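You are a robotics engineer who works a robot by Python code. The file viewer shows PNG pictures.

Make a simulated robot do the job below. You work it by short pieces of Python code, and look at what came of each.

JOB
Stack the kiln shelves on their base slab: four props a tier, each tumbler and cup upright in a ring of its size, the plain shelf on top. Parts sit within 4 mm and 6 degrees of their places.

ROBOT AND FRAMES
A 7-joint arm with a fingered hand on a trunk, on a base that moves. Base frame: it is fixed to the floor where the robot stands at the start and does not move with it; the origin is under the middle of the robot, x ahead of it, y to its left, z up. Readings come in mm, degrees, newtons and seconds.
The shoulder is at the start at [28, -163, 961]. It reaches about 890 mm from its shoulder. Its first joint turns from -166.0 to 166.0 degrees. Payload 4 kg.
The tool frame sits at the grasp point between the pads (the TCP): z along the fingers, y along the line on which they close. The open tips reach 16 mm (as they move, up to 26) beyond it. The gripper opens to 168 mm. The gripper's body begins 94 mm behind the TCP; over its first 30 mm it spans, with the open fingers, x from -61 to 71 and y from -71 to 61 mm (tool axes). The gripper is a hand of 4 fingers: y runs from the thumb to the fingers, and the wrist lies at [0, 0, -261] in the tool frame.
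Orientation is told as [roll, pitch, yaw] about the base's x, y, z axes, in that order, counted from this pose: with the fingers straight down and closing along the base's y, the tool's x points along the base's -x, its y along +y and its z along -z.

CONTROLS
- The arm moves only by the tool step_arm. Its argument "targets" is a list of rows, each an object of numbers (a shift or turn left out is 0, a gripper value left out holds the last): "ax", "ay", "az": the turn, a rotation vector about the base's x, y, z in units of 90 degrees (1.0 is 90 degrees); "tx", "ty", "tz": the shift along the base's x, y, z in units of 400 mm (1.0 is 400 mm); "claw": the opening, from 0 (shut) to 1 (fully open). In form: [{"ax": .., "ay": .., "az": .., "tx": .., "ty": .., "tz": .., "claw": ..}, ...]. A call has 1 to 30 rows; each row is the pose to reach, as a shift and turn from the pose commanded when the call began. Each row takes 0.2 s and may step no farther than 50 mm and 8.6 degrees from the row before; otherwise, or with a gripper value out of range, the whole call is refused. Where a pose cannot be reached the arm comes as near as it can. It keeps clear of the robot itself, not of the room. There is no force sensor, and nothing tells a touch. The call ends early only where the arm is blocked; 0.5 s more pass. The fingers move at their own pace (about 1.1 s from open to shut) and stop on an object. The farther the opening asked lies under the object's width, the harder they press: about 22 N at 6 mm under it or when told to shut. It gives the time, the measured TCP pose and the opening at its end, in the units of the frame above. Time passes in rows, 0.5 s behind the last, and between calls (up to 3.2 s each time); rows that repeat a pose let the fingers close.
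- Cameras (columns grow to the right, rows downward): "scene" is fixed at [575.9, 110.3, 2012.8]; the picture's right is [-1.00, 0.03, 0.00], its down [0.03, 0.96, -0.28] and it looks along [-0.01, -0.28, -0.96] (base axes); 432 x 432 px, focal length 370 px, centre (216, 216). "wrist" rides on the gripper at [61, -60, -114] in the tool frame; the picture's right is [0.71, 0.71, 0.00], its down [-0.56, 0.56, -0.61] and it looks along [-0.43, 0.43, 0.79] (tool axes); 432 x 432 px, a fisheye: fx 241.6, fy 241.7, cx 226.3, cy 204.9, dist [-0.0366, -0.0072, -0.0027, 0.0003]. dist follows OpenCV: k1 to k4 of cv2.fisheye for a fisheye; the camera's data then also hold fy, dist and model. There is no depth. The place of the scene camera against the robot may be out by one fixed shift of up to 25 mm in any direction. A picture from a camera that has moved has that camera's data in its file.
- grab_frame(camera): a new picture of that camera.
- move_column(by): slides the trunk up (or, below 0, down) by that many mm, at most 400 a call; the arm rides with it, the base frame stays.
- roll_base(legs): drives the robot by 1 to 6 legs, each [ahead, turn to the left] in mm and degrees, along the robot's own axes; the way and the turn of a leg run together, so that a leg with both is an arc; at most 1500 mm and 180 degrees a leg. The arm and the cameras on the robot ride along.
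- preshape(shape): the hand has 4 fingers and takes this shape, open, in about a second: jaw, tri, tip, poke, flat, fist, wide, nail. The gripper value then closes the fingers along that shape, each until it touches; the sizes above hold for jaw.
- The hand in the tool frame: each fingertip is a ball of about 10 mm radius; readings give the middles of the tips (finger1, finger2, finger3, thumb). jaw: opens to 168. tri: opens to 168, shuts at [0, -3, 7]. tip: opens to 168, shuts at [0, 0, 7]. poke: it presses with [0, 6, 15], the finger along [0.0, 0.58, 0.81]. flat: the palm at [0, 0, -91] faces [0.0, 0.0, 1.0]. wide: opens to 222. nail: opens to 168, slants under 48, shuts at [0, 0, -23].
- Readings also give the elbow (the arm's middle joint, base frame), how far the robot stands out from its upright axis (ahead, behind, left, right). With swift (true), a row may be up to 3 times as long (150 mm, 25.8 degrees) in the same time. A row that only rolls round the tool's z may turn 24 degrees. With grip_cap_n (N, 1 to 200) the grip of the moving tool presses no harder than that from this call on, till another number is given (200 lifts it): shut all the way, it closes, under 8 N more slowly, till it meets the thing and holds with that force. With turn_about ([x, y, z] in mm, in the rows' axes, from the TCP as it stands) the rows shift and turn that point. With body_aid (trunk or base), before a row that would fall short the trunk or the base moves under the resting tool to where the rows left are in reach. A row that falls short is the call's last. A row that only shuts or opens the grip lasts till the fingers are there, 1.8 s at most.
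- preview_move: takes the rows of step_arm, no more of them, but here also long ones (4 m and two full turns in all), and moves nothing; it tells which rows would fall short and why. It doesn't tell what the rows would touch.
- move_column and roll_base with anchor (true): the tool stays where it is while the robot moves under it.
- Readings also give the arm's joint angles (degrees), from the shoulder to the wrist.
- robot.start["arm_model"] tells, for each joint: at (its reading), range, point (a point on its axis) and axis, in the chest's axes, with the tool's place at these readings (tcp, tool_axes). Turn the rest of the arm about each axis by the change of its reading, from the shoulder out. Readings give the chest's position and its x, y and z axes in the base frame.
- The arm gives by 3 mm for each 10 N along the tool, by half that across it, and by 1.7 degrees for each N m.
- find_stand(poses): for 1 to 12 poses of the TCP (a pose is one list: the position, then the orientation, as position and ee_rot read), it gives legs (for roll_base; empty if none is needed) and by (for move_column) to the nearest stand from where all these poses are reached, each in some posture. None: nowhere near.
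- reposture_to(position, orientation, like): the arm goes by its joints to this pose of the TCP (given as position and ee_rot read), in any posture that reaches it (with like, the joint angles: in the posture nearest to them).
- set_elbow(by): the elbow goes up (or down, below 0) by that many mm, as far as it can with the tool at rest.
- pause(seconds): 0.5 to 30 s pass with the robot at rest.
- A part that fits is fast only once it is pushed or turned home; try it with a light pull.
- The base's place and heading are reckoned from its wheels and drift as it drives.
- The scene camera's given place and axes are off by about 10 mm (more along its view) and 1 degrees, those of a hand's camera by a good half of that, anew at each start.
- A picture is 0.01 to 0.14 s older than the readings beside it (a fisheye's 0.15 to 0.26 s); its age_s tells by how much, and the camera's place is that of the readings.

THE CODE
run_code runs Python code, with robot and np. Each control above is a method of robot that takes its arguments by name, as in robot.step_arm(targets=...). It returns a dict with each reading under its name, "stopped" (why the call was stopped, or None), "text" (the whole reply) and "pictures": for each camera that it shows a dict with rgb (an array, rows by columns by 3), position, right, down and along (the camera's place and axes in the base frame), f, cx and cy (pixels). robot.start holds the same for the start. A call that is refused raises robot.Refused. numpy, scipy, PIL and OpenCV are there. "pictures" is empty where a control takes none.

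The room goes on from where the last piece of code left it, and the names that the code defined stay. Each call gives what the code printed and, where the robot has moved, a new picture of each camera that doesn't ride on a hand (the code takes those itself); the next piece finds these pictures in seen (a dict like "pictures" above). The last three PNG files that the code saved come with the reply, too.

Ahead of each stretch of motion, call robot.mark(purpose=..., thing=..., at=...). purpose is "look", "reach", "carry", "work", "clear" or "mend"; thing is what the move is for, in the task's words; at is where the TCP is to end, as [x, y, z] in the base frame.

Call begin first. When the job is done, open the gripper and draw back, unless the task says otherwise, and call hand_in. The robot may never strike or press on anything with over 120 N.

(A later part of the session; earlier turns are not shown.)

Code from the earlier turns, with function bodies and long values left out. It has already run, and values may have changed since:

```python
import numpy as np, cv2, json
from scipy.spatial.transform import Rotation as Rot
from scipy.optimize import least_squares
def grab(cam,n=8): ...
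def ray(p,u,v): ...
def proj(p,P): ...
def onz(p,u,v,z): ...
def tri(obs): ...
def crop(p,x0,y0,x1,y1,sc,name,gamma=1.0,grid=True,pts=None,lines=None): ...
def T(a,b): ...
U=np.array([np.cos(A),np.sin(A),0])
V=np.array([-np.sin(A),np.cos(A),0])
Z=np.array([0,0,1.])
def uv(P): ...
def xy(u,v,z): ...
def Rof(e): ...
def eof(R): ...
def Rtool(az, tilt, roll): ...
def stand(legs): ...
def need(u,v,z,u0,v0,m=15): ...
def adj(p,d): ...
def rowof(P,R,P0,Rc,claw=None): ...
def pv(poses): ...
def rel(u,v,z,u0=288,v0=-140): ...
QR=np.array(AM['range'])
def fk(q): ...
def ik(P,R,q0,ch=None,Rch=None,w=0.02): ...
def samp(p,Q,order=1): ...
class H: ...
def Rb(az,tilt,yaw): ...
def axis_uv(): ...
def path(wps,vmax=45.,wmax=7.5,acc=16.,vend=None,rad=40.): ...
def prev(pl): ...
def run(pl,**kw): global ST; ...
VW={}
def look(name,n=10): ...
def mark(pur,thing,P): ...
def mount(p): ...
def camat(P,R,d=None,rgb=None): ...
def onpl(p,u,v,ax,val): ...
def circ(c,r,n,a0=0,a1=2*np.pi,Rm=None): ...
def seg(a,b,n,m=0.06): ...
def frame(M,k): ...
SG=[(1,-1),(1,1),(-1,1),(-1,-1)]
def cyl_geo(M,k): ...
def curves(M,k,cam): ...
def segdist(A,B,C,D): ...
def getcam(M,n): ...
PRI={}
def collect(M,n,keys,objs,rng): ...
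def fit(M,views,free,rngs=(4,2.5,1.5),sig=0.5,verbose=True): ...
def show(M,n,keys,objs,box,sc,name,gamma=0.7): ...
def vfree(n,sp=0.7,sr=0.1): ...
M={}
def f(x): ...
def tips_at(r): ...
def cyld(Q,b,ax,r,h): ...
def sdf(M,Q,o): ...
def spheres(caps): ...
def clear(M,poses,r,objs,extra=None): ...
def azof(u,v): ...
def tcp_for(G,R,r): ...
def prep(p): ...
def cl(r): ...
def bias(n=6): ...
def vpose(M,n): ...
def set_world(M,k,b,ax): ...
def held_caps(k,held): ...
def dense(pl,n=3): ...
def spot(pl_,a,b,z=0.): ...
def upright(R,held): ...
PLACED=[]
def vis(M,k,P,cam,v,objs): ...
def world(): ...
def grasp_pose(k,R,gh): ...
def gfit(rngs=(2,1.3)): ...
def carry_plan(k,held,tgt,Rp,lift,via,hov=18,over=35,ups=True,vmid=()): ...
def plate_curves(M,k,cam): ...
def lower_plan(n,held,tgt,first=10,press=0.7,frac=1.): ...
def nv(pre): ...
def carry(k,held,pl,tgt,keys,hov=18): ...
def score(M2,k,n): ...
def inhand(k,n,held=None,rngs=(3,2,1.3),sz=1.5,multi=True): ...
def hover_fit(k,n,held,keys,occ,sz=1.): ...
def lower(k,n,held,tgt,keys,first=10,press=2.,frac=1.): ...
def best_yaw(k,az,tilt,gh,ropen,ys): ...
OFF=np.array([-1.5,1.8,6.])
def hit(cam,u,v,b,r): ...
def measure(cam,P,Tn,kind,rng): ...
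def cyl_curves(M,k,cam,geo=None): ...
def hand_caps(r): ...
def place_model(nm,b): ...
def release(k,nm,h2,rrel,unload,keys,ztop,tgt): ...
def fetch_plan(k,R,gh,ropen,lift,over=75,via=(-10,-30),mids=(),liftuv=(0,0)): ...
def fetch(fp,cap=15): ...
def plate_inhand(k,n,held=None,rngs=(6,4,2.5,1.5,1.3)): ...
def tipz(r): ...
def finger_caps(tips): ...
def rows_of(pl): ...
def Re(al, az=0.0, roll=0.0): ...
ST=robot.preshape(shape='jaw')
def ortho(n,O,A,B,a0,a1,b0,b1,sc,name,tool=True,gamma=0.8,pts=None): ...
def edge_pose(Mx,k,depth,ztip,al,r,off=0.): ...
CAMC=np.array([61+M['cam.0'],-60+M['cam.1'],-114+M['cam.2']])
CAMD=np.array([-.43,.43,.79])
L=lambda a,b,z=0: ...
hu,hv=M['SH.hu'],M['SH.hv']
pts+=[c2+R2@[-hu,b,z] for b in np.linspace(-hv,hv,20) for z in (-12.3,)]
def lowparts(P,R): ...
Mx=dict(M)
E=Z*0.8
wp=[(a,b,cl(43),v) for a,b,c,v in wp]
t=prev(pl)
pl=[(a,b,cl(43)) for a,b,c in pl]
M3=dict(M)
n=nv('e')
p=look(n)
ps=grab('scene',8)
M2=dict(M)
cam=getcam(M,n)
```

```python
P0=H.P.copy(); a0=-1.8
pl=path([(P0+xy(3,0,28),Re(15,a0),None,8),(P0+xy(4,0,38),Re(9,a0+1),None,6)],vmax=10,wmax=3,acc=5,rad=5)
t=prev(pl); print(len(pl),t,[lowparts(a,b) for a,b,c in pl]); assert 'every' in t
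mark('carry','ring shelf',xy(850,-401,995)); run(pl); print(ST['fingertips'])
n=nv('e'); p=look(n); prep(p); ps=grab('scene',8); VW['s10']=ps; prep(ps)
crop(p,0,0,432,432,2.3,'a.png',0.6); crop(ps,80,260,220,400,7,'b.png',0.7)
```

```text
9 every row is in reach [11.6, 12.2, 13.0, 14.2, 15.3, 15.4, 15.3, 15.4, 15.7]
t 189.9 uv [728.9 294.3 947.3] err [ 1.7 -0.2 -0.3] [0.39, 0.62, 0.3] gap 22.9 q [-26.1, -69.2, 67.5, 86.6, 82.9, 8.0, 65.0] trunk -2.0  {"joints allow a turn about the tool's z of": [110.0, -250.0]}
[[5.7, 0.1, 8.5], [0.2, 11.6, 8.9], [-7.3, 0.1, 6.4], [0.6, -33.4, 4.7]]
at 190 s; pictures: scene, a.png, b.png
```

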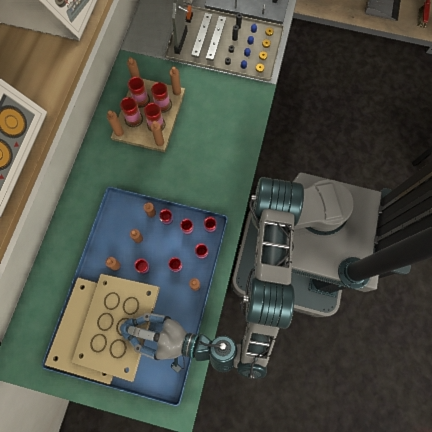

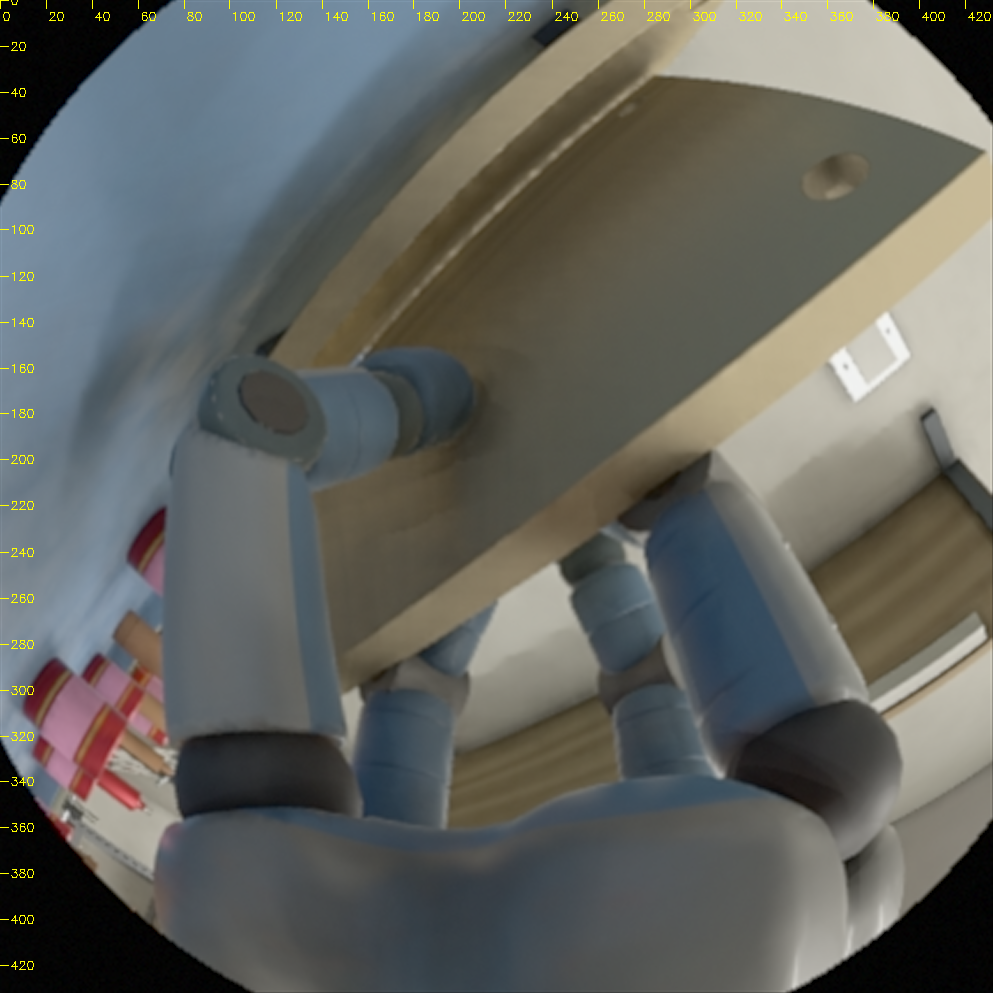

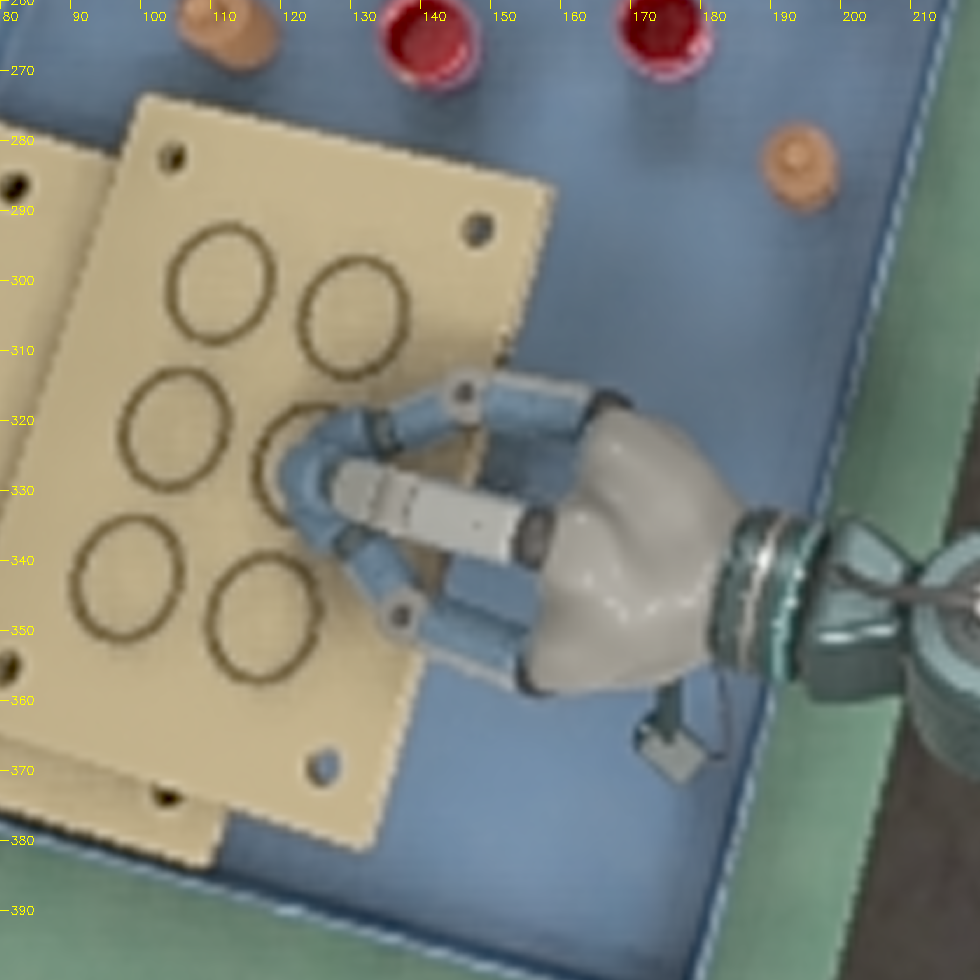

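```python
TH=12.3
_pc=plate_curves if '_pc' not in globals() else _pc
def plate_curves(M,k,cam):
    if k=='SL': return _pc(M,k,cam)
    c,Rm=frame(M,k); q=(cam['position']-c)@Rm
    if q[2]>-TH: return _pc(M,k,cam)
    L=lambda a,b,z=-TH: c+Rm@[a,b,z]; out=[]
    cs=[L(a*M['SH.hu'],b*M['SH.hv']) for a,b in SG]
    for i in range(4): out.append(seg(cs[i],cs[(i+1)%4],40)+('e',0.7))
    out.append(seg(L(-M['SH.hu'],-M['SH.hv'],0),L(-M['SH.hu'],M['SH.hv'],0),40)+('e',0.6))
    for a,b in SG: out.append(circ(L(a*M['pu'],b*M['pv']),M['SH.hr'],20,Rm=Rm)+('e',0.8))
    return out
PF=['u','v','z','rx','ry','a']
def pnp(Mx,k,n,pp,ll):
    cam=getcam(Mx,n); x0=np.array([Mx.get(k+'.'+a,0.) for a in PF])
    def f(x):
        M2={**Mx,**{k+'.'+a:v for a,v in zip(PF,x)}}; c,Rm=frame(M2,k); r=[]
        for q,px in pp: r+=list(proj(cam,c+Rm@q)-px)
        for (a,b),px in ll:
            d=ray(cam,*px); A=c+Rm@a-cam['position']; B=c+Rm@b-cam['position']; nn=np.cross(A,B); r.append(240*d@nn/np.linalg.norm(nn)/np.linalg.norm(d))
        return np.array(r)
    s_=least_squares(f,x0); print(np.round(s_.x,2).tolist(),np.round(s_.fun,1)); return {**Mx,**{k+'.'+a:float(v) for a,v in zip(PF,s_.x)}}
pu,pv=M['pu'],M['pv']; NE=(np.array([-hu,-hv,-TH]),np.array([-hu,hv,-TH]))
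Mx=dict(M); Mx.update({'RS.u':770,'RS.z':930,'RS.ry':15})
Mx=pnp(Mx,'RS',n,[([hu,hv,-TH],(285,33)),([-hu,hv,-TH],(429,66)),([-pu,pv,-TH],(363.5,77)),([pu,pv,-TH],(273,48))],[(NE,(300,173)),(NE,(200,247)),(NE,(150,283))])
show(Mx,n,['RS'],[],(100,0,432,320),3,'a.png')
```

```text
[777.27, 291.05, 921.78, 0.98, 15.2, -1.38] [-1.   0.7  0.4  0.5 -0.4 -0.4  1.1 -0.7  0.5 -0.3 -0.1]
at 190 s; pictures: a.png
```

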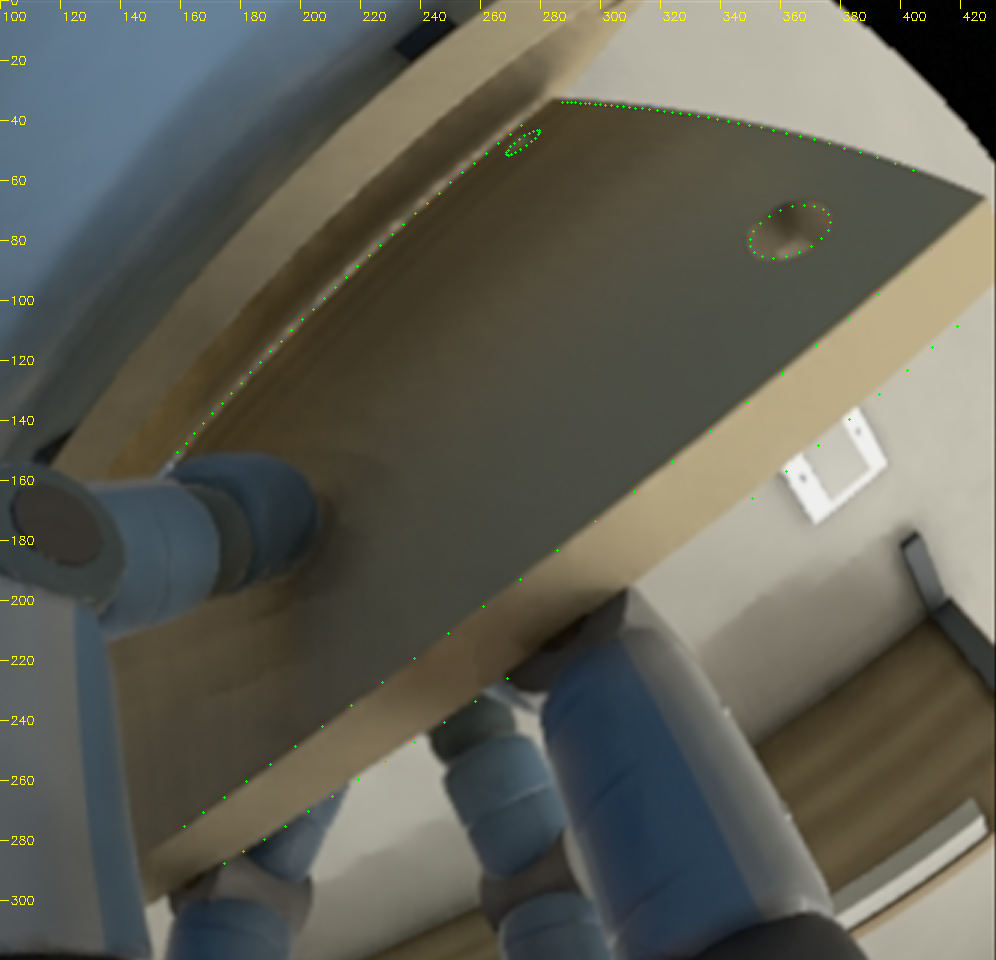

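```python
def plate_curves(M,k,cam):
    if k=='SL': return _pc(M,k,cam)
    c,Rm=frame(M,k); q=(cam['position']-c)@Rm; th=M.get('SH.th',12.3)
    if q[2]>-th: return _pc(M,k,cam)
    L=lambda a,b,z=-th: c+Rm@[a,b,z]; out=[]
    cs=[L(a*M['SH.hu'],b*M['SH.hv']) for a,b in SG]
    for i in range(4): out.append(seg(cs[i],cs[(i+1)%4],40)+('e',0.7))
    out.append(seg(L(-M['SH.hu'],-M['SH.hv'],0),L(-M['SH.hu'],M['SH.hv'],0),40)+('e',0.6))
    for a,b in SG: out.append(circ(L(a*M['pu'],b*M['pv']),M['SH.hr'],20,Rm=Rm)+('e',0.8))
    return out
M['SH.th']=12.; Mx['SH.th']=11.5; PRI['SH.th']=(12.,1.)
fit(Mx,{n:(['RS'],[])},['RS.'+a for a in PF]+['SH.th'],rngs=(3,2,1.3))
def held_of(Mx,k,n):
    P,R=vpose(Mx,n); c,Rm=frame(Mx,k); o=np.array([OFF[0],OFF[1],0])
    print(' tips in shelf frame',(((np.array(VW[n]['st']['fingertips'])+o)@R.T+P-c)@Rm).ravel())
    B=np.array([[0,1,0],[0,0,1],[1,0,0.]]); h=(R.T@(c-P),R.T@Rm); print(' centre in tool',h[0],'turn',np.round(Rot.from_matrix(B.T@h[1]).as_euler('xyz',degrees=True),2).tolist()); return h
hRS=held_of(Mx,'RS',n)
show(Mx,n,['RS'],[],(100,0,432,320),3,'a.png')
M4=dict(Mx); fit(M4,{'s10':(['RS'],[])},['RS.u','RS.v','RS.a'],rngs=(2.5,1.5,1.))
```

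```text
e_50/RS:155,0.09
RS.u 778.05±0.6  RS.v 291.45±0.3  RS.z 921.84±0.3  RS.rx 0.22±0.1  RS.ry 15.15±0.1  RS.a -0.68±0.1  SH.th 11.58±0.2
 tips in shelf frame [-46.1   6.6  15.5 -46.8   1.1  27.  -48.2  -6.4  15.3 -46.7   1.4 -18.2]
 centre in tool [ -2.5 -17.8  52.9] turn [0.12, 5.39, -0.2]
s10/RS:273,0.10
RS.u 776.27±0.2  RS.v 295.57±0.2  RS.a -0.33±0.1
at 190 s; pictures: a.png
```

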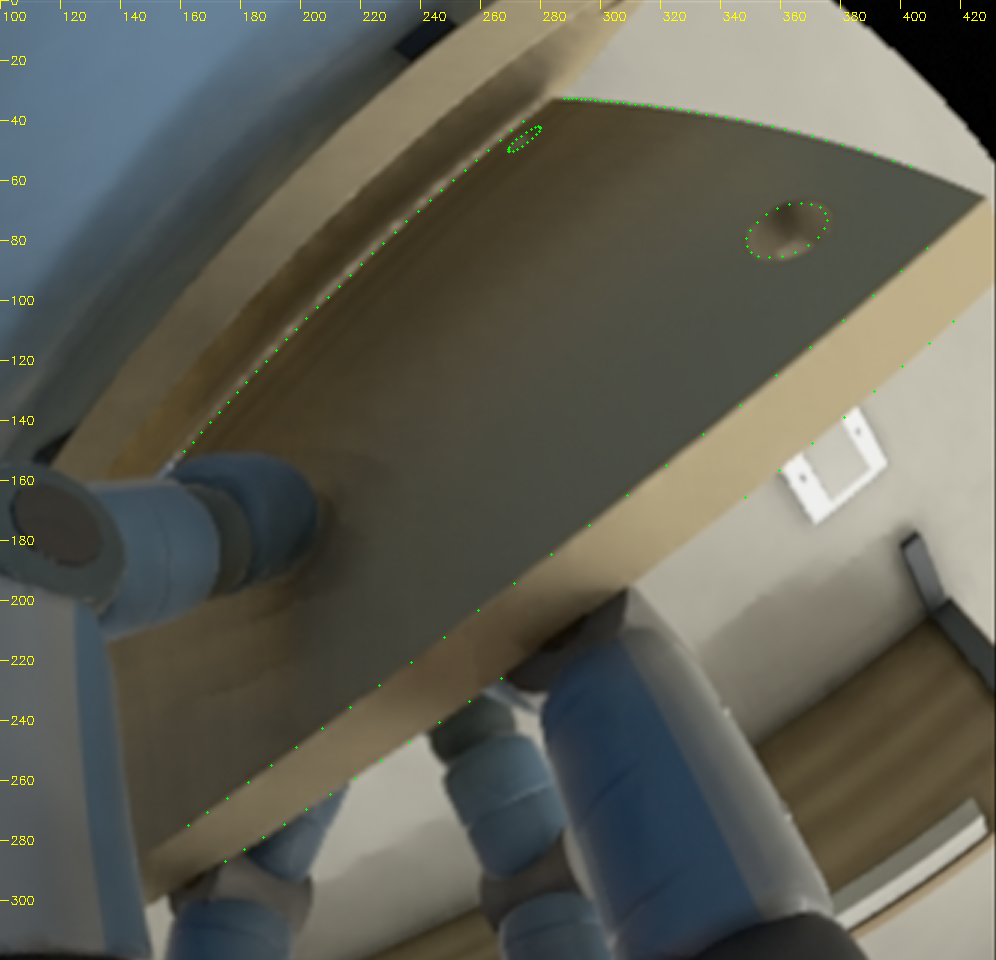

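```python
M['SH.th']=11.8
BB=np.stack([U,V,Z],1)
def tcp_for(held,c,yaw,rx=0.,ry=0.):
    Rm=BB@Rot.from_euler('xyz',[rx,ry,yaw],degrees=True).as_matrix(); R=Rm@held[1].T; return c-R@held[0],R
def plate_pts(P,R,held):
    g=np.array([[a,b,z] for a in np.linspace(-hu,hu,13) for b in np.linspace(-hv,hv,17) for z in (-12.,)]); return P+(held[0]+g@held[1].T)@R.T
def clear_plate(pl,held,objs):
    best=(1e9,None)
    for p_ in pl:
        Q=plate_pts(p_[0],p_[1],held)
        for o in objs:
            d=sdf(M,Q,o).min()
            if d<best[0]: best=(round(float(d),1),o)
    return best
SAG=Rot.from_rotvec(np.radians([.39,.62,.0])).as_matrix()   # how the hand sags under the load
cR=xy(892.1,-402.1,984.7)
Ph,Rh=tcp_for(hRS,cR+Z*34,-1.25); Rh=SAG.T@Rh; print(uv(Ph),eof(Rh))
wp=[(xy(735,292,1005),Re(0,9),None,16),(xy(775,200,1075),Re(-6,11),None),(xy(835,-50,1092),Re(-6,5),None),(Ph+xy(-12,40,62),Rh,None),(Ph,Rh,None,14)]
pl=path(wp,vmax=38,wmax=4,acc=6,rad=50); dn=dense(pl,2)
oth=[o for o in world() if o!='RS']
print(len(pl),prev(pl),'hand',clear(M,dn[4:],[8,11,8,36],oth),'plate',clear_plate(dn[4:],hRS,oth),min(lowparts(a,b) for a,b,c in dn[:16]))
q=np.array(ST['joint angles'])
for P,R,c in pl:
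    q,e=ik(P,R,q); print(uv(P),np.round(q).astype(int),round(e,1))
```

```text
[ 837.8 -398.6 1031.5] [  96.1   -0.3 -106.6]
36 would fall short: row 21, 22, 23, 24, 25, 26, 27, 28, 29, 30 (row 21: joint 4, 6 at its end (1 is at the shoulder); short by 23.0 mm and 0.0 degrees; another posture of the arm reaches the last pose; with body_aid the robot looks for a place from which the rows are in reach) hand (24.1, 'TNL') plate (12.7, 'LNR') 16.0
[727.5 294.3 949.6] [-26 -69  68  86  84   8  65] 0.0
[728.2 294.1 954.3] [-28 -67  67  89  84   6  67] 0.0
[729.1 293.9 961.2] [-32 -62  65  95  84   4  71] 0.0
[730.1 293.5 968.4] [-40 -53  63 103  84   0  76] 0.0
[731.  293.2 975.6] [-58 -27  60 113  84 -10  82] 0.2
[732.  292.9 982.9] [-74  -2  59 115  84 -20  82] 0.1
[733.4 291.6 990.2] [-82  11  59 114  84 -26  81] 0.0
[735.4 288.3 997.9] [-87  20  58 114  84 -31  81] 0.0
[ 738.1  283.3 1005.9] [-91  27  58 114  84 -36  80] 0.0
[ 742.1  275.1 1015.5] [-93  32  57 115  84 -39  80] 0.0
[ 748.7  260.4 1028.9] [-96  38  55 116  84 -43  79] 0.0
[ 758.5  238.  1046.1] [-98  45  53 118  84 -49  79] 0.0
[ 769.7  209.6 1063.5] [-99  53  50 119  84 -56  79] 0.0
[ 780.   176.8 1074.7] [-99  58  48 122  84 -62  80] 0.0
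[ 789.2  141.  1079. ] [-98  63  47 124  84 -66  81] 0.0
[ 797.9  104.5 1081.5] [-96  68  46 126  84 -72  82] 0.0
[ 806.7   67.9 1084. ] [-93  71  45 127  84 -77  82] 0.0
[ 815.5   31.4 1086.5] [-89  73  44 129  84 -82  83] 0.0
[ 824.2   -5.2 1088.9] [-84  74  43 131  84 -88  84] 0.0
[ 830.8  -42.  1090.9] [-78  75  42 132  84 -93  84] 0.0
[ 833.6  -79.2 1092. ] [-73  76  42 133  84 -99  85] 0.0
[ 833.  -116.8 1092.3] [ -68   77   42  134   84 -105   85] 0.0
[ 831.9 -154.4 1092.5] [ -61   78   42  134   84 -111   86] 0.0
[ 830.7 -192.1 1092.7] [ -40   60   36  146   72 -115   73] 0.1
[ 829.6 -229.7 1092.9] [ -33   55   35  147   72 -115   73] 7.7
[ 828.5 -267.1 1093. ] [ -26   51   35  147   74 -115   75] 14.6
[ 827.5 -299.8 1093.2] [ -18   45   35  147   75 -115   75] 19.3
[ 826.7 -326.7 1093.3] [ -10   38   35  147   75 -115   76] 21.7
[ 826.8 -345.9 1090.2] [  -2   30   35  147   73 -115   74] 21.9
[ 827.7 -358.1 1084.5] [   6   20   36  147   71 -115   71] 20.6
[ 829.  -367.6 1076.8] [  29  -10   38  147   60 -115   59] 15.2
[ 831.  -375.8 1066.7] [  30  -11   40  147   58 -115   57] 8.4
[ 833.2 -383.3 1055.2] [  31  -11   41  147   56 -115   55] 1.1
[ 835.4 -390.7 1043.7] [  33  -13   44  145   54 -115   53] 0.0
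[ 837.1 -396.2 1035.2] [  35  -16   46  143   54 -115   53] 0.0
[ 837.8 -398.6 1031.5] [  36  -17   47  142   53 -115   53] 0.0
at 190 s; pictures: scene
```

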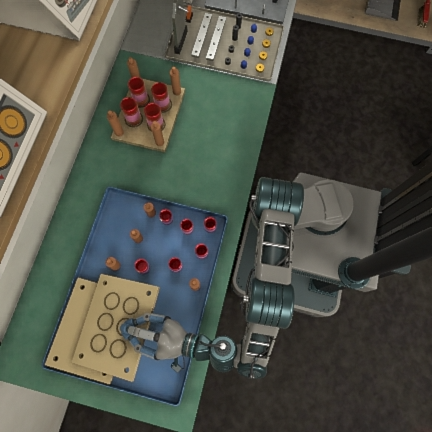

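```python
ch=np.array(ST['chest position']); Rch=np.array(ST['chest axes']).T
def ik_q1(P,R,q1,q0):
    def f(x):
        p,Rm,_=fk(np.r_[q1,x]); return np.r_[Rch@p+ch-P,200*Rot.from_matrix(Rch@Rm@R.T).as_rotvec()]
    r=least_squares(f,np.clip(q0[1:],QR[1:,0]+1e-3,QR[1:,1]-1e-3),bounds=(QR[1:,0],QR[1:,1]),max_nfev=40); return np.r_[q1,r.x],np.linalg.norm(r.fun)
def feas(P,R,q1s=range(-160,161,10)):
    W=Rch.T@(P-261*R[:,2]-ch); out=[]
    for q1 in q1s:
        J2=np.array([60,0])+166*np.array([np.cos(np.radians(q1)),-np.sin(np.radians(q1))]); d=W[:2]-J2; azl=np.degrees(np.arctan2(d[1],d[0])); q2=(-azl-q1+180)%360-180
        hz=Rch.T@R[:,2]; q5=azl-np.degrees(np.arctan2(hz[1],hz[0]))
        q,e=ik_q1(P,R,q1,np.array([q1,q2,55,100,q5,-40,q5*.8]))
        if e<1: out.append(q)
    return out
def ftxt(o): return ' '.join('%d(%d,%d,%d)'%(q[0],q[1],q[4],q[5]) for q in o)
for P,R in [(xy(735,292,1005),Re(0,9)),(xy(735,292,1005),Re(0,30)),(xy(780,200,1060),Re(-6,30)),(xy(830,50,1080),Re(-6,25)),(xy(850,-100,1080),Re(-6,15)),(xy(850,-100,1080),Re(-6,-10)),(xy(850,-250,1090),Re(-6,0)),(Ph,Rh),(Ph-Z*34,Rh),(Ph-Z*34-U*65,Rh)]:
    print(uv(P),round(eof(R)[2]+105.6),ftxt(feas(P,R,range(-160,161,20))))
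```

```text
[ 735.  292. 1005.] 9 -160(107,47,-25) -140(88,54,-35) -120(65,65,-40) -100(38,78,-38)
[ 735.  292. 1005.] 30 -160(123,7,-47) -140(107,1,-57) -120(90,-4,-67) -80(50,-37,-86) 0(-91,82,-28) 20(-109,74,-28) 40(-125,64,-26)
[ 780.  200. 1060.] 30 -140(127,-34,-55) -120(114,-56,-58) -100(99,-83,-58) -60(29,13,-93) 40(-117,73,-42) 60(-131,59,-41)
[ 830.   50. 1080.] 25 -120(134,-62,-43) -100(120,-77,-41) 60(-118,66,-55) 80(-130,44,-54)
[ 850. -100. 1080.] 15 -100(134,-73,-35) 40(-56,-38,-90) 80(-119,57,-62) 100(-130,28,-60)
[ 850. -100. 1080.] -10 -120(121,14,-60) -100(106,4,-69) -80(81,34,-77) -60(69,-6,-85) 80(-134,79,-25)
[ 850. -250. 1090.] 0 -80(130,-74,-35) 80(-109,76,-61) 100(-121,45,-61) 120(-132,21,-57)
[ 837.8 -398.6 1031.5] -1 -60(127,-81,-20) 60(-53,43,-100) 100(-78,-67,-66) 120(-101,-41,-60) 140(-119,-34,-51)
[ 837.8 -398.6  997.5] -1 -60(127,-81,-20) 60(-51,37,-104) 80(-78,43,-93) 100(-77,-74,-66) 120(-100,-46,-62) 140(-119,-36,-53)
[ 772.8 -398.6  997.5] -1 80(-73,28,-105) 100(-97,41,-94) 120(-93,-81,-62) 140(-112,-60,-57) 160(-129,-52,-49)
at 190 s; pictures: none, as the robot has not moved
```

```python
def mkpath(az1,az2,az3,az4,u2=810,u3=860,zc=1085,vmax=40,tail=True):
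    wp=[(xy(752,288,1000),Re(5,az1),None,20),(xy(u2,200,zc-20),Re(-4,az2),None),(xy(u3,20,zc),Re(-6,az3),None),(xy(u3+5,-180,zc+5),Re(-6,az4),None),(Ph+xy(5,45,60),Rh,None),(Ph,Rh,None,16)]
    return path(wp,vmax=vmax,wmax=5,acc=7,rad=50)
tail=[(Ph-Z*34,Rh,0.),(Ph-Z*34-U*65,Rh,0.)]
for args in [(25,35,25,10),(30,40,30,15),(30,45,40,20),(20,30,20,5),(35,45,30,5)]:
    pl=mkpath(*args); idx=np.unique(np.linspace(0,len(pl)-1,28).round().astype(int))
    dn=dense(pl,2)
    print(args,len(pl),robot.preview_move(targets=rows_of([pl[i] for i in idx]+tail))['text'].split('\n')[0],clear(M,dn[4:],[8,11,8,36],oth),clear_plate(dn[4:],hRS,oth))
    q=np.array(ST['joint angles']); o=[]
    for P,R,c in pl:
        q,e=ik(P,R,q); o.append(np.r_[q,e])
    print(np.round(np.array(o)[3::4]).astype(int).tolist())
```

```text
(25, 35, 25, 10) 37 every row is in reach (21.0, 'LNL') (12.7, 'LNR')
[[-21, -75, 64, 93, 82, 1, 68, 0], [-13, -81, 59, 103, 80, -10, 71, 0], [-5, -84, 53, 113, 78, -25, 72, 0], [16, -88, 49, 121, 84, -54, 80, 0], [39, -96, 46, 124, 84, -60, 80, 0], [60, -102, 44, 126, 84, -64, 80, 0], [74, -97, 43, 128, 84, -72, 82, 0], [80, -90, 46, 126, 83, -80, 82, 0], [86, -90, 56, 117, 80, -87, 80, 0]]
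(30, 40, 30, 15) 39 every row is in reach (20.8, 'LNL') (12.7, 'LNR')
[[-21, -75, 65, 93, 82, 1, 68, 0], [-13, -81, 60, 103, 79, -10, 71, 0], [-7, -84, 55, 111, 77, -24, 72, 0], [5, -86, 50, 120, 79, -44, 75, 0], [27, -89, 46, 125, 84, -65, 81, 0], [48, -94, 45, 127, 84, -72, 82, 0], [65, -95, 43, 129, 84, -76, 82, 0], [76, -91, 43, 129, 84, -78, 82, 0], [84, -90, 51, 122, 82, -84, 81, 0]]
(30, 45, 40, 20) 39 every row is in reach (20.7, 'LNL') (12.7, 'LNR')
[[-21, -75, 65, 94, 82, 1, 68, 0], [-13, -81, 59, 103, 79, -10, 71, 0], [-6, -84, 55, 111, 77, -24, 72, 0], [6, -86, 50, 120, 78, -47, 74, 0], [23, -79, 44, 128, 77, -78, 76, 0], [39, -77, 41, 133, 76, -89, 76, 0], [59, -83, 39, 134, 71, -86, 71, 0], [75, -88, 38, 132, 69, -80, 67, 0], [82, -87, 47, 125, 67, -85, 66, 0]]
(20, 30, 20, 5) 35 every row is in reach (21.3, 'LNL') (12.7, 'LNR')
[[-21, -75, 64, 94, 82, 1, 68, 0], [-13, -80, 58, 103, 80, -11, 70, 0], [0, -86, 52, 115, 82, -29, 75, 0], [28, -97, 48, 120, 84, -48, 77, 0], [50, -104, 46, 122, 84, -54, 78, 0], [68, -105, 44, 125, 84, -59, 79, 0], [77, -93, 43, 129, 83, -75, 81, 0], [84, -90, 51, 122, 81, -84, 80, 0]]
(35, 45, 30, 5) 41 every row is in reach (21.4, 'LNL') (12.7, 'LNR')
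[[-21, -75, 65, 93, 82, 1, 68, 0], [-14, -81, 60, 103, 79, -10, 72, 0], [-7, -84, 56, 111, 77, -23, 73, 0], [0, -85, 51, 118, 74, -39, 71, 0], [16, -81, 46, 125, 76, -71, 74, 0], [38, -91, 45, 126, 81, -71, 78, 0], [60, -103, 45, 125, 84, -62, 80, 0], [74, -100, 44, 127, 84, -68, 81, 0], [80, -90, 46, 127, 82, -80, 81, 0], [86, -90, 56, 118, 79, -87, 79, 0]]
at 190 s; pictures: scene
```

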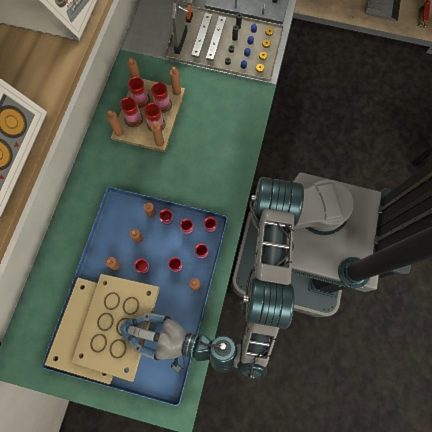

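```python
wp=[(xy(752,288,1000),Re(4,24),None,26),(xy(810,200,1060),Re(-5,33),None),(xy(860,20,1082),Re(-6,25),None),(xy(865,-180,1090),Re(-6,10),None),(Ph+xy(5,50,58),Rh,None),(Ph+xy(0,0,30),Rh,None,25)]
pl=path(wp,vmax=47,wmax=6.5,acc=9,rad=50); dn=dense(pl,2)
t=prev(pl); print(len(pl),t,clear(M,dn[4:],[8,11,8,36],oth),clear_plate(dn[4:],hRS,oth),min(lowparts(a,b) for a,b,c in dn[:16]))
assert 'every' in t and len(pl)<=30
run(pl); print(ST['fingertips'])
n=nv('e'); p=look(n); prep(p); ps=grab('scene',8); VW['s11']=ps; prep(ps)
def set_plate(Mx,k,n,held):
    P,R=vpose(Mx,n); c=P+R@held[0]; e=Rot.from_matrix(BB.T@R@held[1]).as_euler('xyz',degrees=True)
    return {**Mx,**{k+'.'+a:float(v) for a,v in zip(PF,np.r_[(c@BB),e])}}
print(uv(xy(1,2,3)),xy(1,2,3)@BB)
Mx=set_plate(M,'RS',n,hRS)
show(Mx,n,['RS']+PLACED,PLACED,(0,0,432,360),2.4,'a.png'); crop(ps,70,20,230,180,6,'b.png',0.7)
```

```text
28 every row is in reach (19.9, 'LNL') (18.6, 'PS') 15.9
t 196.0 uv [ 837.4 -397.4 1061.3] err [-0.3  1.1 -0.2] [0.29, -0.2, 0.15] gap 24.4 q [75.9, -77.0, 44.1, 129.4, 65.1, -89.6, 64.9] trunk -2.0  {"joints allow a turn about the tool's z of": [110.0, -250.0]}
[[5.7, 0.1, 8.5], [0.2, 11.6, 8.9], [-7.3, 0.1, 6.4], [-0.1, -33.9, 4.9]]
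[1. 2. 3.] [1. 2. 3.]
at 196 s; pictures: scene, a.png, b.png
```

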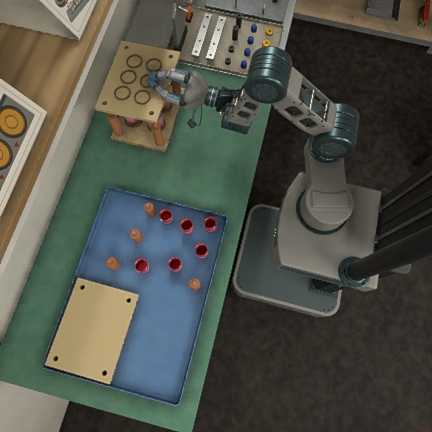

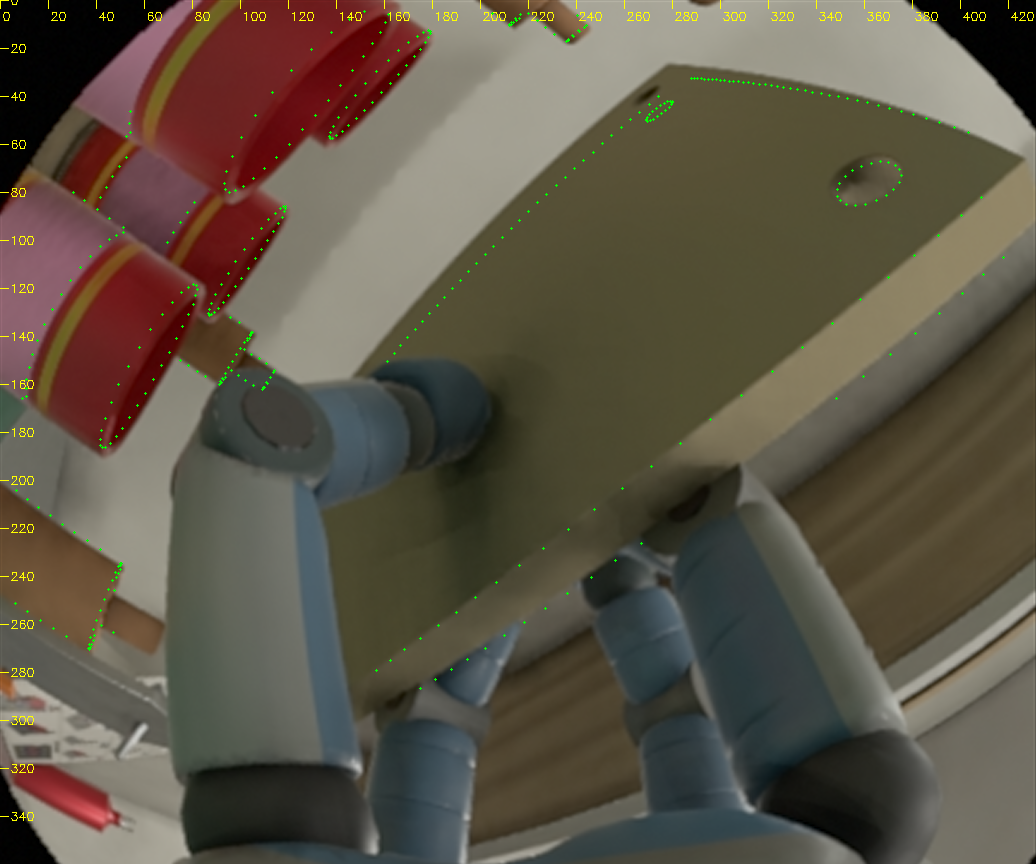

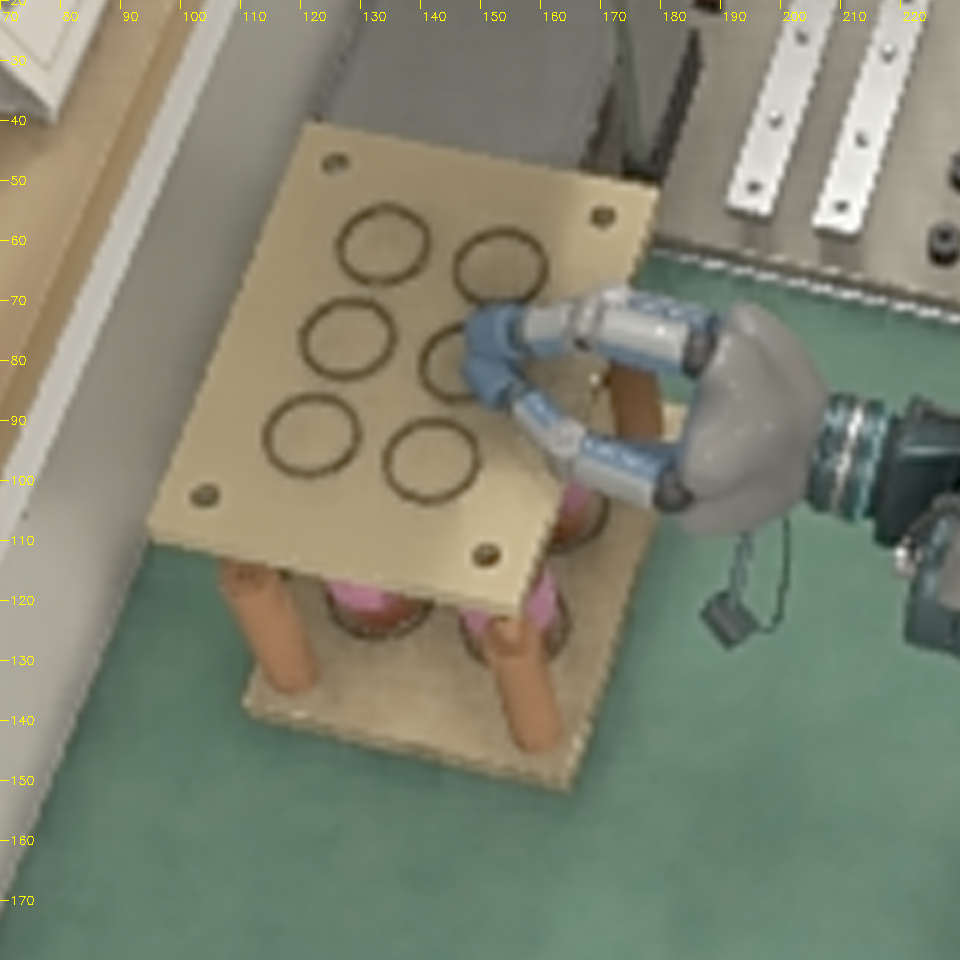

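```python
Mx=pnp(Mx,'RS',n,[([hu,hv,-TH],(278.5,26.8)),([-hu,hv,-TH],(427,66.3)),([-pu,pv,-TH],(361.5,75.3)),([pu,pv,-TH],(269,40))],[(NE,(300,176)),(NE,(200,251))])
fit(Mx,{n:(['RS'],[])},['RS.'+a for a in PF],rngs=(3,2,1.3))
hRS=held_of(Mx,'RS',n)
M5=dict(M); fit(M5,{n:(PLACED,PLACED)},vfree(n,3.,.6),rngs=(6,4,2.5,1.3),verbose=2)
Mx=set_plate(M5,'RS',n,hRS); print({a:round(Mx['RS.'+a],2) for a in PF})
show(Mx,n,['RS']+PLACED,PLACED,(0,0,330,300),3.2,'a.png')
M4=dict(Mx); fit(M4,{'s11':(['RS'],[])},['RS.u','RS.v','RS.a'],rngs=(2.5,1.5,1.))
```

```text
[894.89, -400.62, 1048.54, -0.52, 2.51, -1.36] [-0.2 -0.5  0.3  0.3  0.  -0.   0.1  0.6  0.9 -0.6]
e_51/RS:158,0.11
RS.u 893.84±0.4  RS.v -401.64±0.3  RS.z 1045.63±0.2  RS.rx 0.05±0.1  RS.ry 2.13±0.1  RS.a -0.97±0.1
 tips in shelf frame [-48.7   6.8  17.3 -50.    1.3  28.7 -50.8  -6.2  17.  -47.3   0.9 -16.9]
 centre in tool [ -2.6 -22.3  54.2] turn [0.12, 8.34, -0.12]
e_51/LNR:39,0.26 e_51/LFR:35,0.38 e_51/LFL:27,0.29 e_51/TFR:35,0.33 e_51/TFL:30,1.02 e_51/TNR:43,0.15 e_51/TNL:27,0.46
e_51.0 1.70±0.2  e_51.1 -0.16±0.2  e_51.2 -1.85±0.1  e_51.3 -0.05±0.1  e_51.4 0.30±0.1  e_51.5 -0.20±0.1
{'u': 895.43, 'v': -401.58, 'z': 1043.52, 'rx': -0.08, 'ry': 2.4, 'a': -1.18}
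s11/RS:274,0.09
RS.u 894.58±0.2  RS.v -401.59±0.2  RS.a -0.96±0.2
at 196 s; pictures: a.png
```

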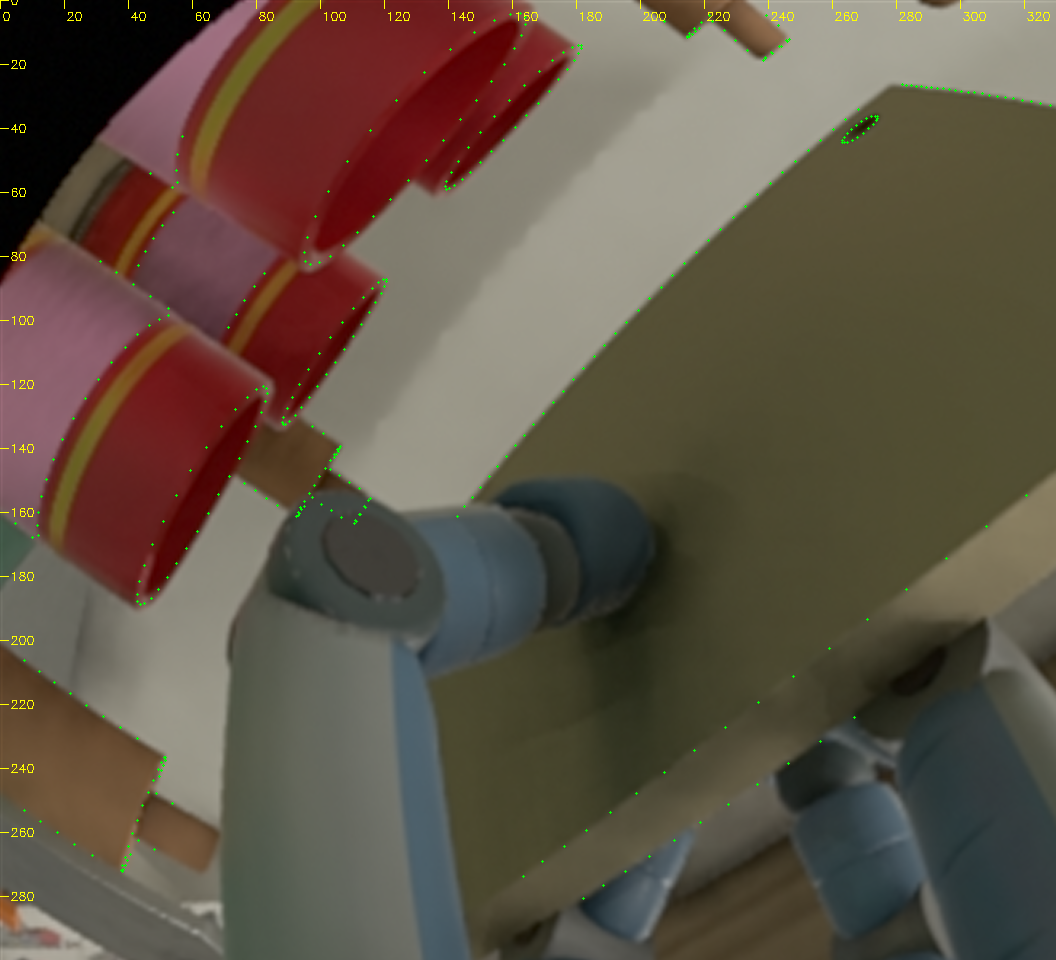

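```python
M.update({k:v for k,v in M5.items() if k.startswith(n+'.')})
def plate_cmd(n,held,c,yaw,rx=0.,ry=0.):
    P,Rv=vpose(M,n); Pn,Rn=tcp_for(held,c,yaw,rx,ry); Pc,Rc=VW[n]['cmd']; return Pc+(Pn-P),Rn@Rv.T@Rc
def plate_meas(k,held,keys,occ,prev_n=None,rngs=(5,3,2,1.3)):
    n=nv('e'); p=look(n); prep(p)
    if prev_n: M.update({n+'.%d'%i:M[prev_n+'.%d'%i] for i in range(6)})
    fit(M,{n:(keys,occ)},vfree(n,3.,.6),rngs=(4,2.5,1.3),verbose=2)
    Mx=set_plate(M,k,n,held); fit(Mx,{n:([k],occ)},[k+'.'+a for a in PF],rngs=rngs); h=held_of(Mx,k,n)
    return n,Mx,h
P1,R1=plate_cmd(n,hRS,xy(892.1,-402.1,1010.5),-1.25)
pl=path([(P1,R1,None,9)],wmax=3,acc=5); t=prev(pl); print(len(pl),t,uv(P1-H.P)); assert 'every' in t
run(pl); print(ST['fingertips'])
n,Mx,hRS=plate_meas('RS',hRS,PLACED,PLACED,n)
show(Mx,n,['RS']+PLACED,PLACED,(30,0,432,340),2.6,'a.png')
```

```text
6 every row is in reach [ -4.   -0.5 -35.4]
t 197.7 uv [ 835.4 -398.7 1027.3] err [1.6 0.3 1.2] [0.02, 0.2, -0.27] gap 24.5 q [88.0, -88.6, 53.2, 118.3, 54.2, -89.7, 53.9] trunk -2.0  {"joints allow a turn about the tool's z of": [130.0, -250.0]}
[[5.7, 0.1, 8.5], [0.2, 11.6, 8.9], [-7.3, 0.1, 6.4], [-0.1, -33.9, 4.9]]
e_52/LNR:19,0.15 e_52/LFR:6,0.16 e_52/LFL:43,0.37 e_52/LNL:29,0.74 e_52/TFR:13,0.44 e_52/TNR:46,0.36 e_52/TNL:27,0.49
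e_52.0 1.41±0.2  e_52.1 -0.40±0.1  e_52.2 -1.59±0.1  e_52.3 -0.06±0.1  e_52.4 0.13±0.1  e_52.5 -0.18±0.1
e_52/RS:106,0.08
RS.u 893.92±0.5  RS.v -402.96±0.3  RS.z 1011.74±0.3  RS.rx -0.45±0.1  RS.ry 0.14±0.1  RS.a -1.29±0.1
 tips in shelf frame [-48.9   6.7  17.1 -50.2   1.2  28.5 -51.1  -6.2  16.7 -47.6   1.  -17.1]
 centre in tool [ -2.4 -22.1  54.5] turn [-0.0, 8.32, 0.19]
at 198 s; pictures: scene, a.png
```

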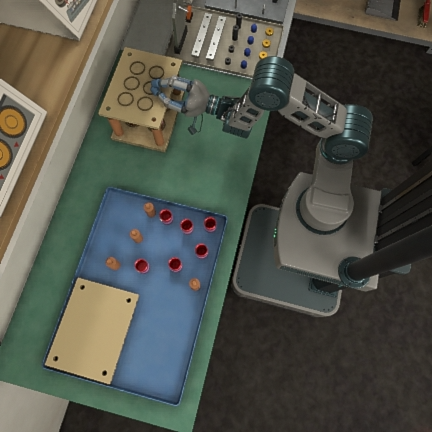

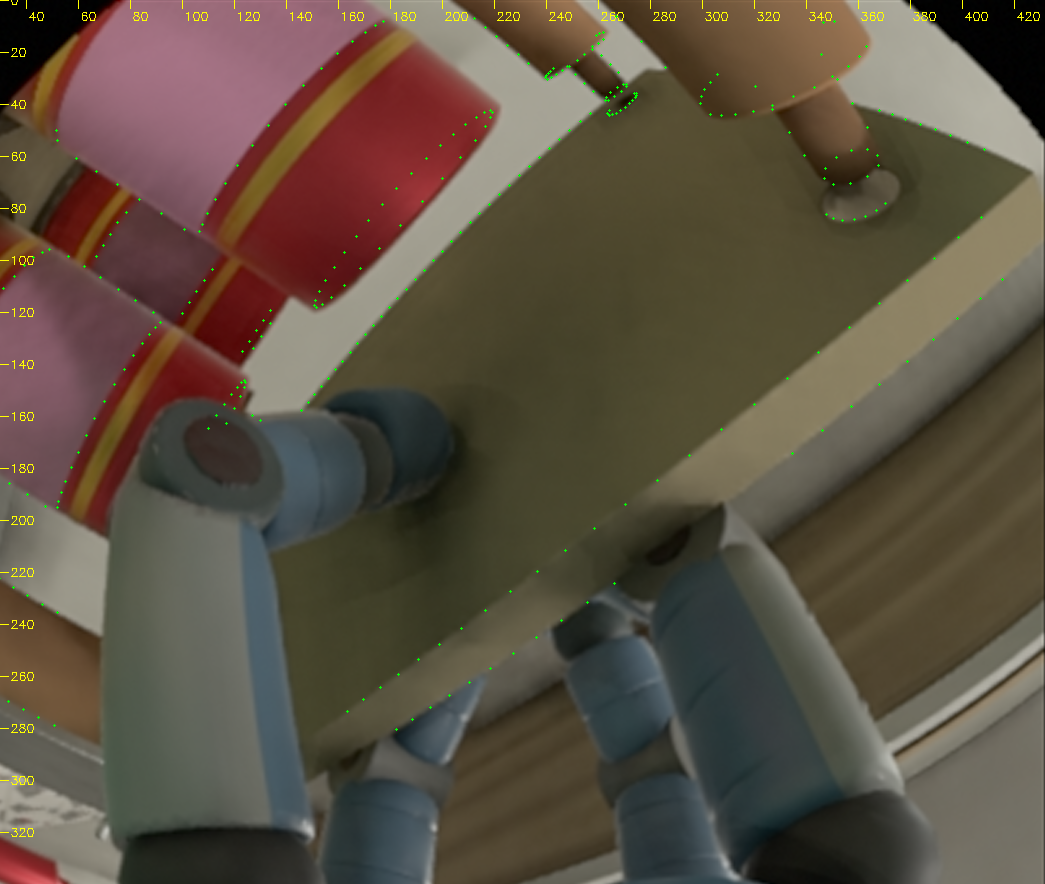

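```python
crop(VW[n],230,0,400,110,6.5,'a.png',0.6)
ps=grab('scene',10); VW['s12']=ps; prep(ps)
M4=dict(Mx); fit(M4,{'s12':(['RS'],[])},['RS.u','RS.v','RS.a'],rngs=(2.5,1.5,1.))
crop(ps,90,35,190,155,8,'b.png',0.7)
```

```text
s12/RS:269,0.07
RS.u 891.69±0.2  RS.v -402.42±0.2  RS.a -1.44±0.2
at 198 s; pictures: a.png, b.png
```

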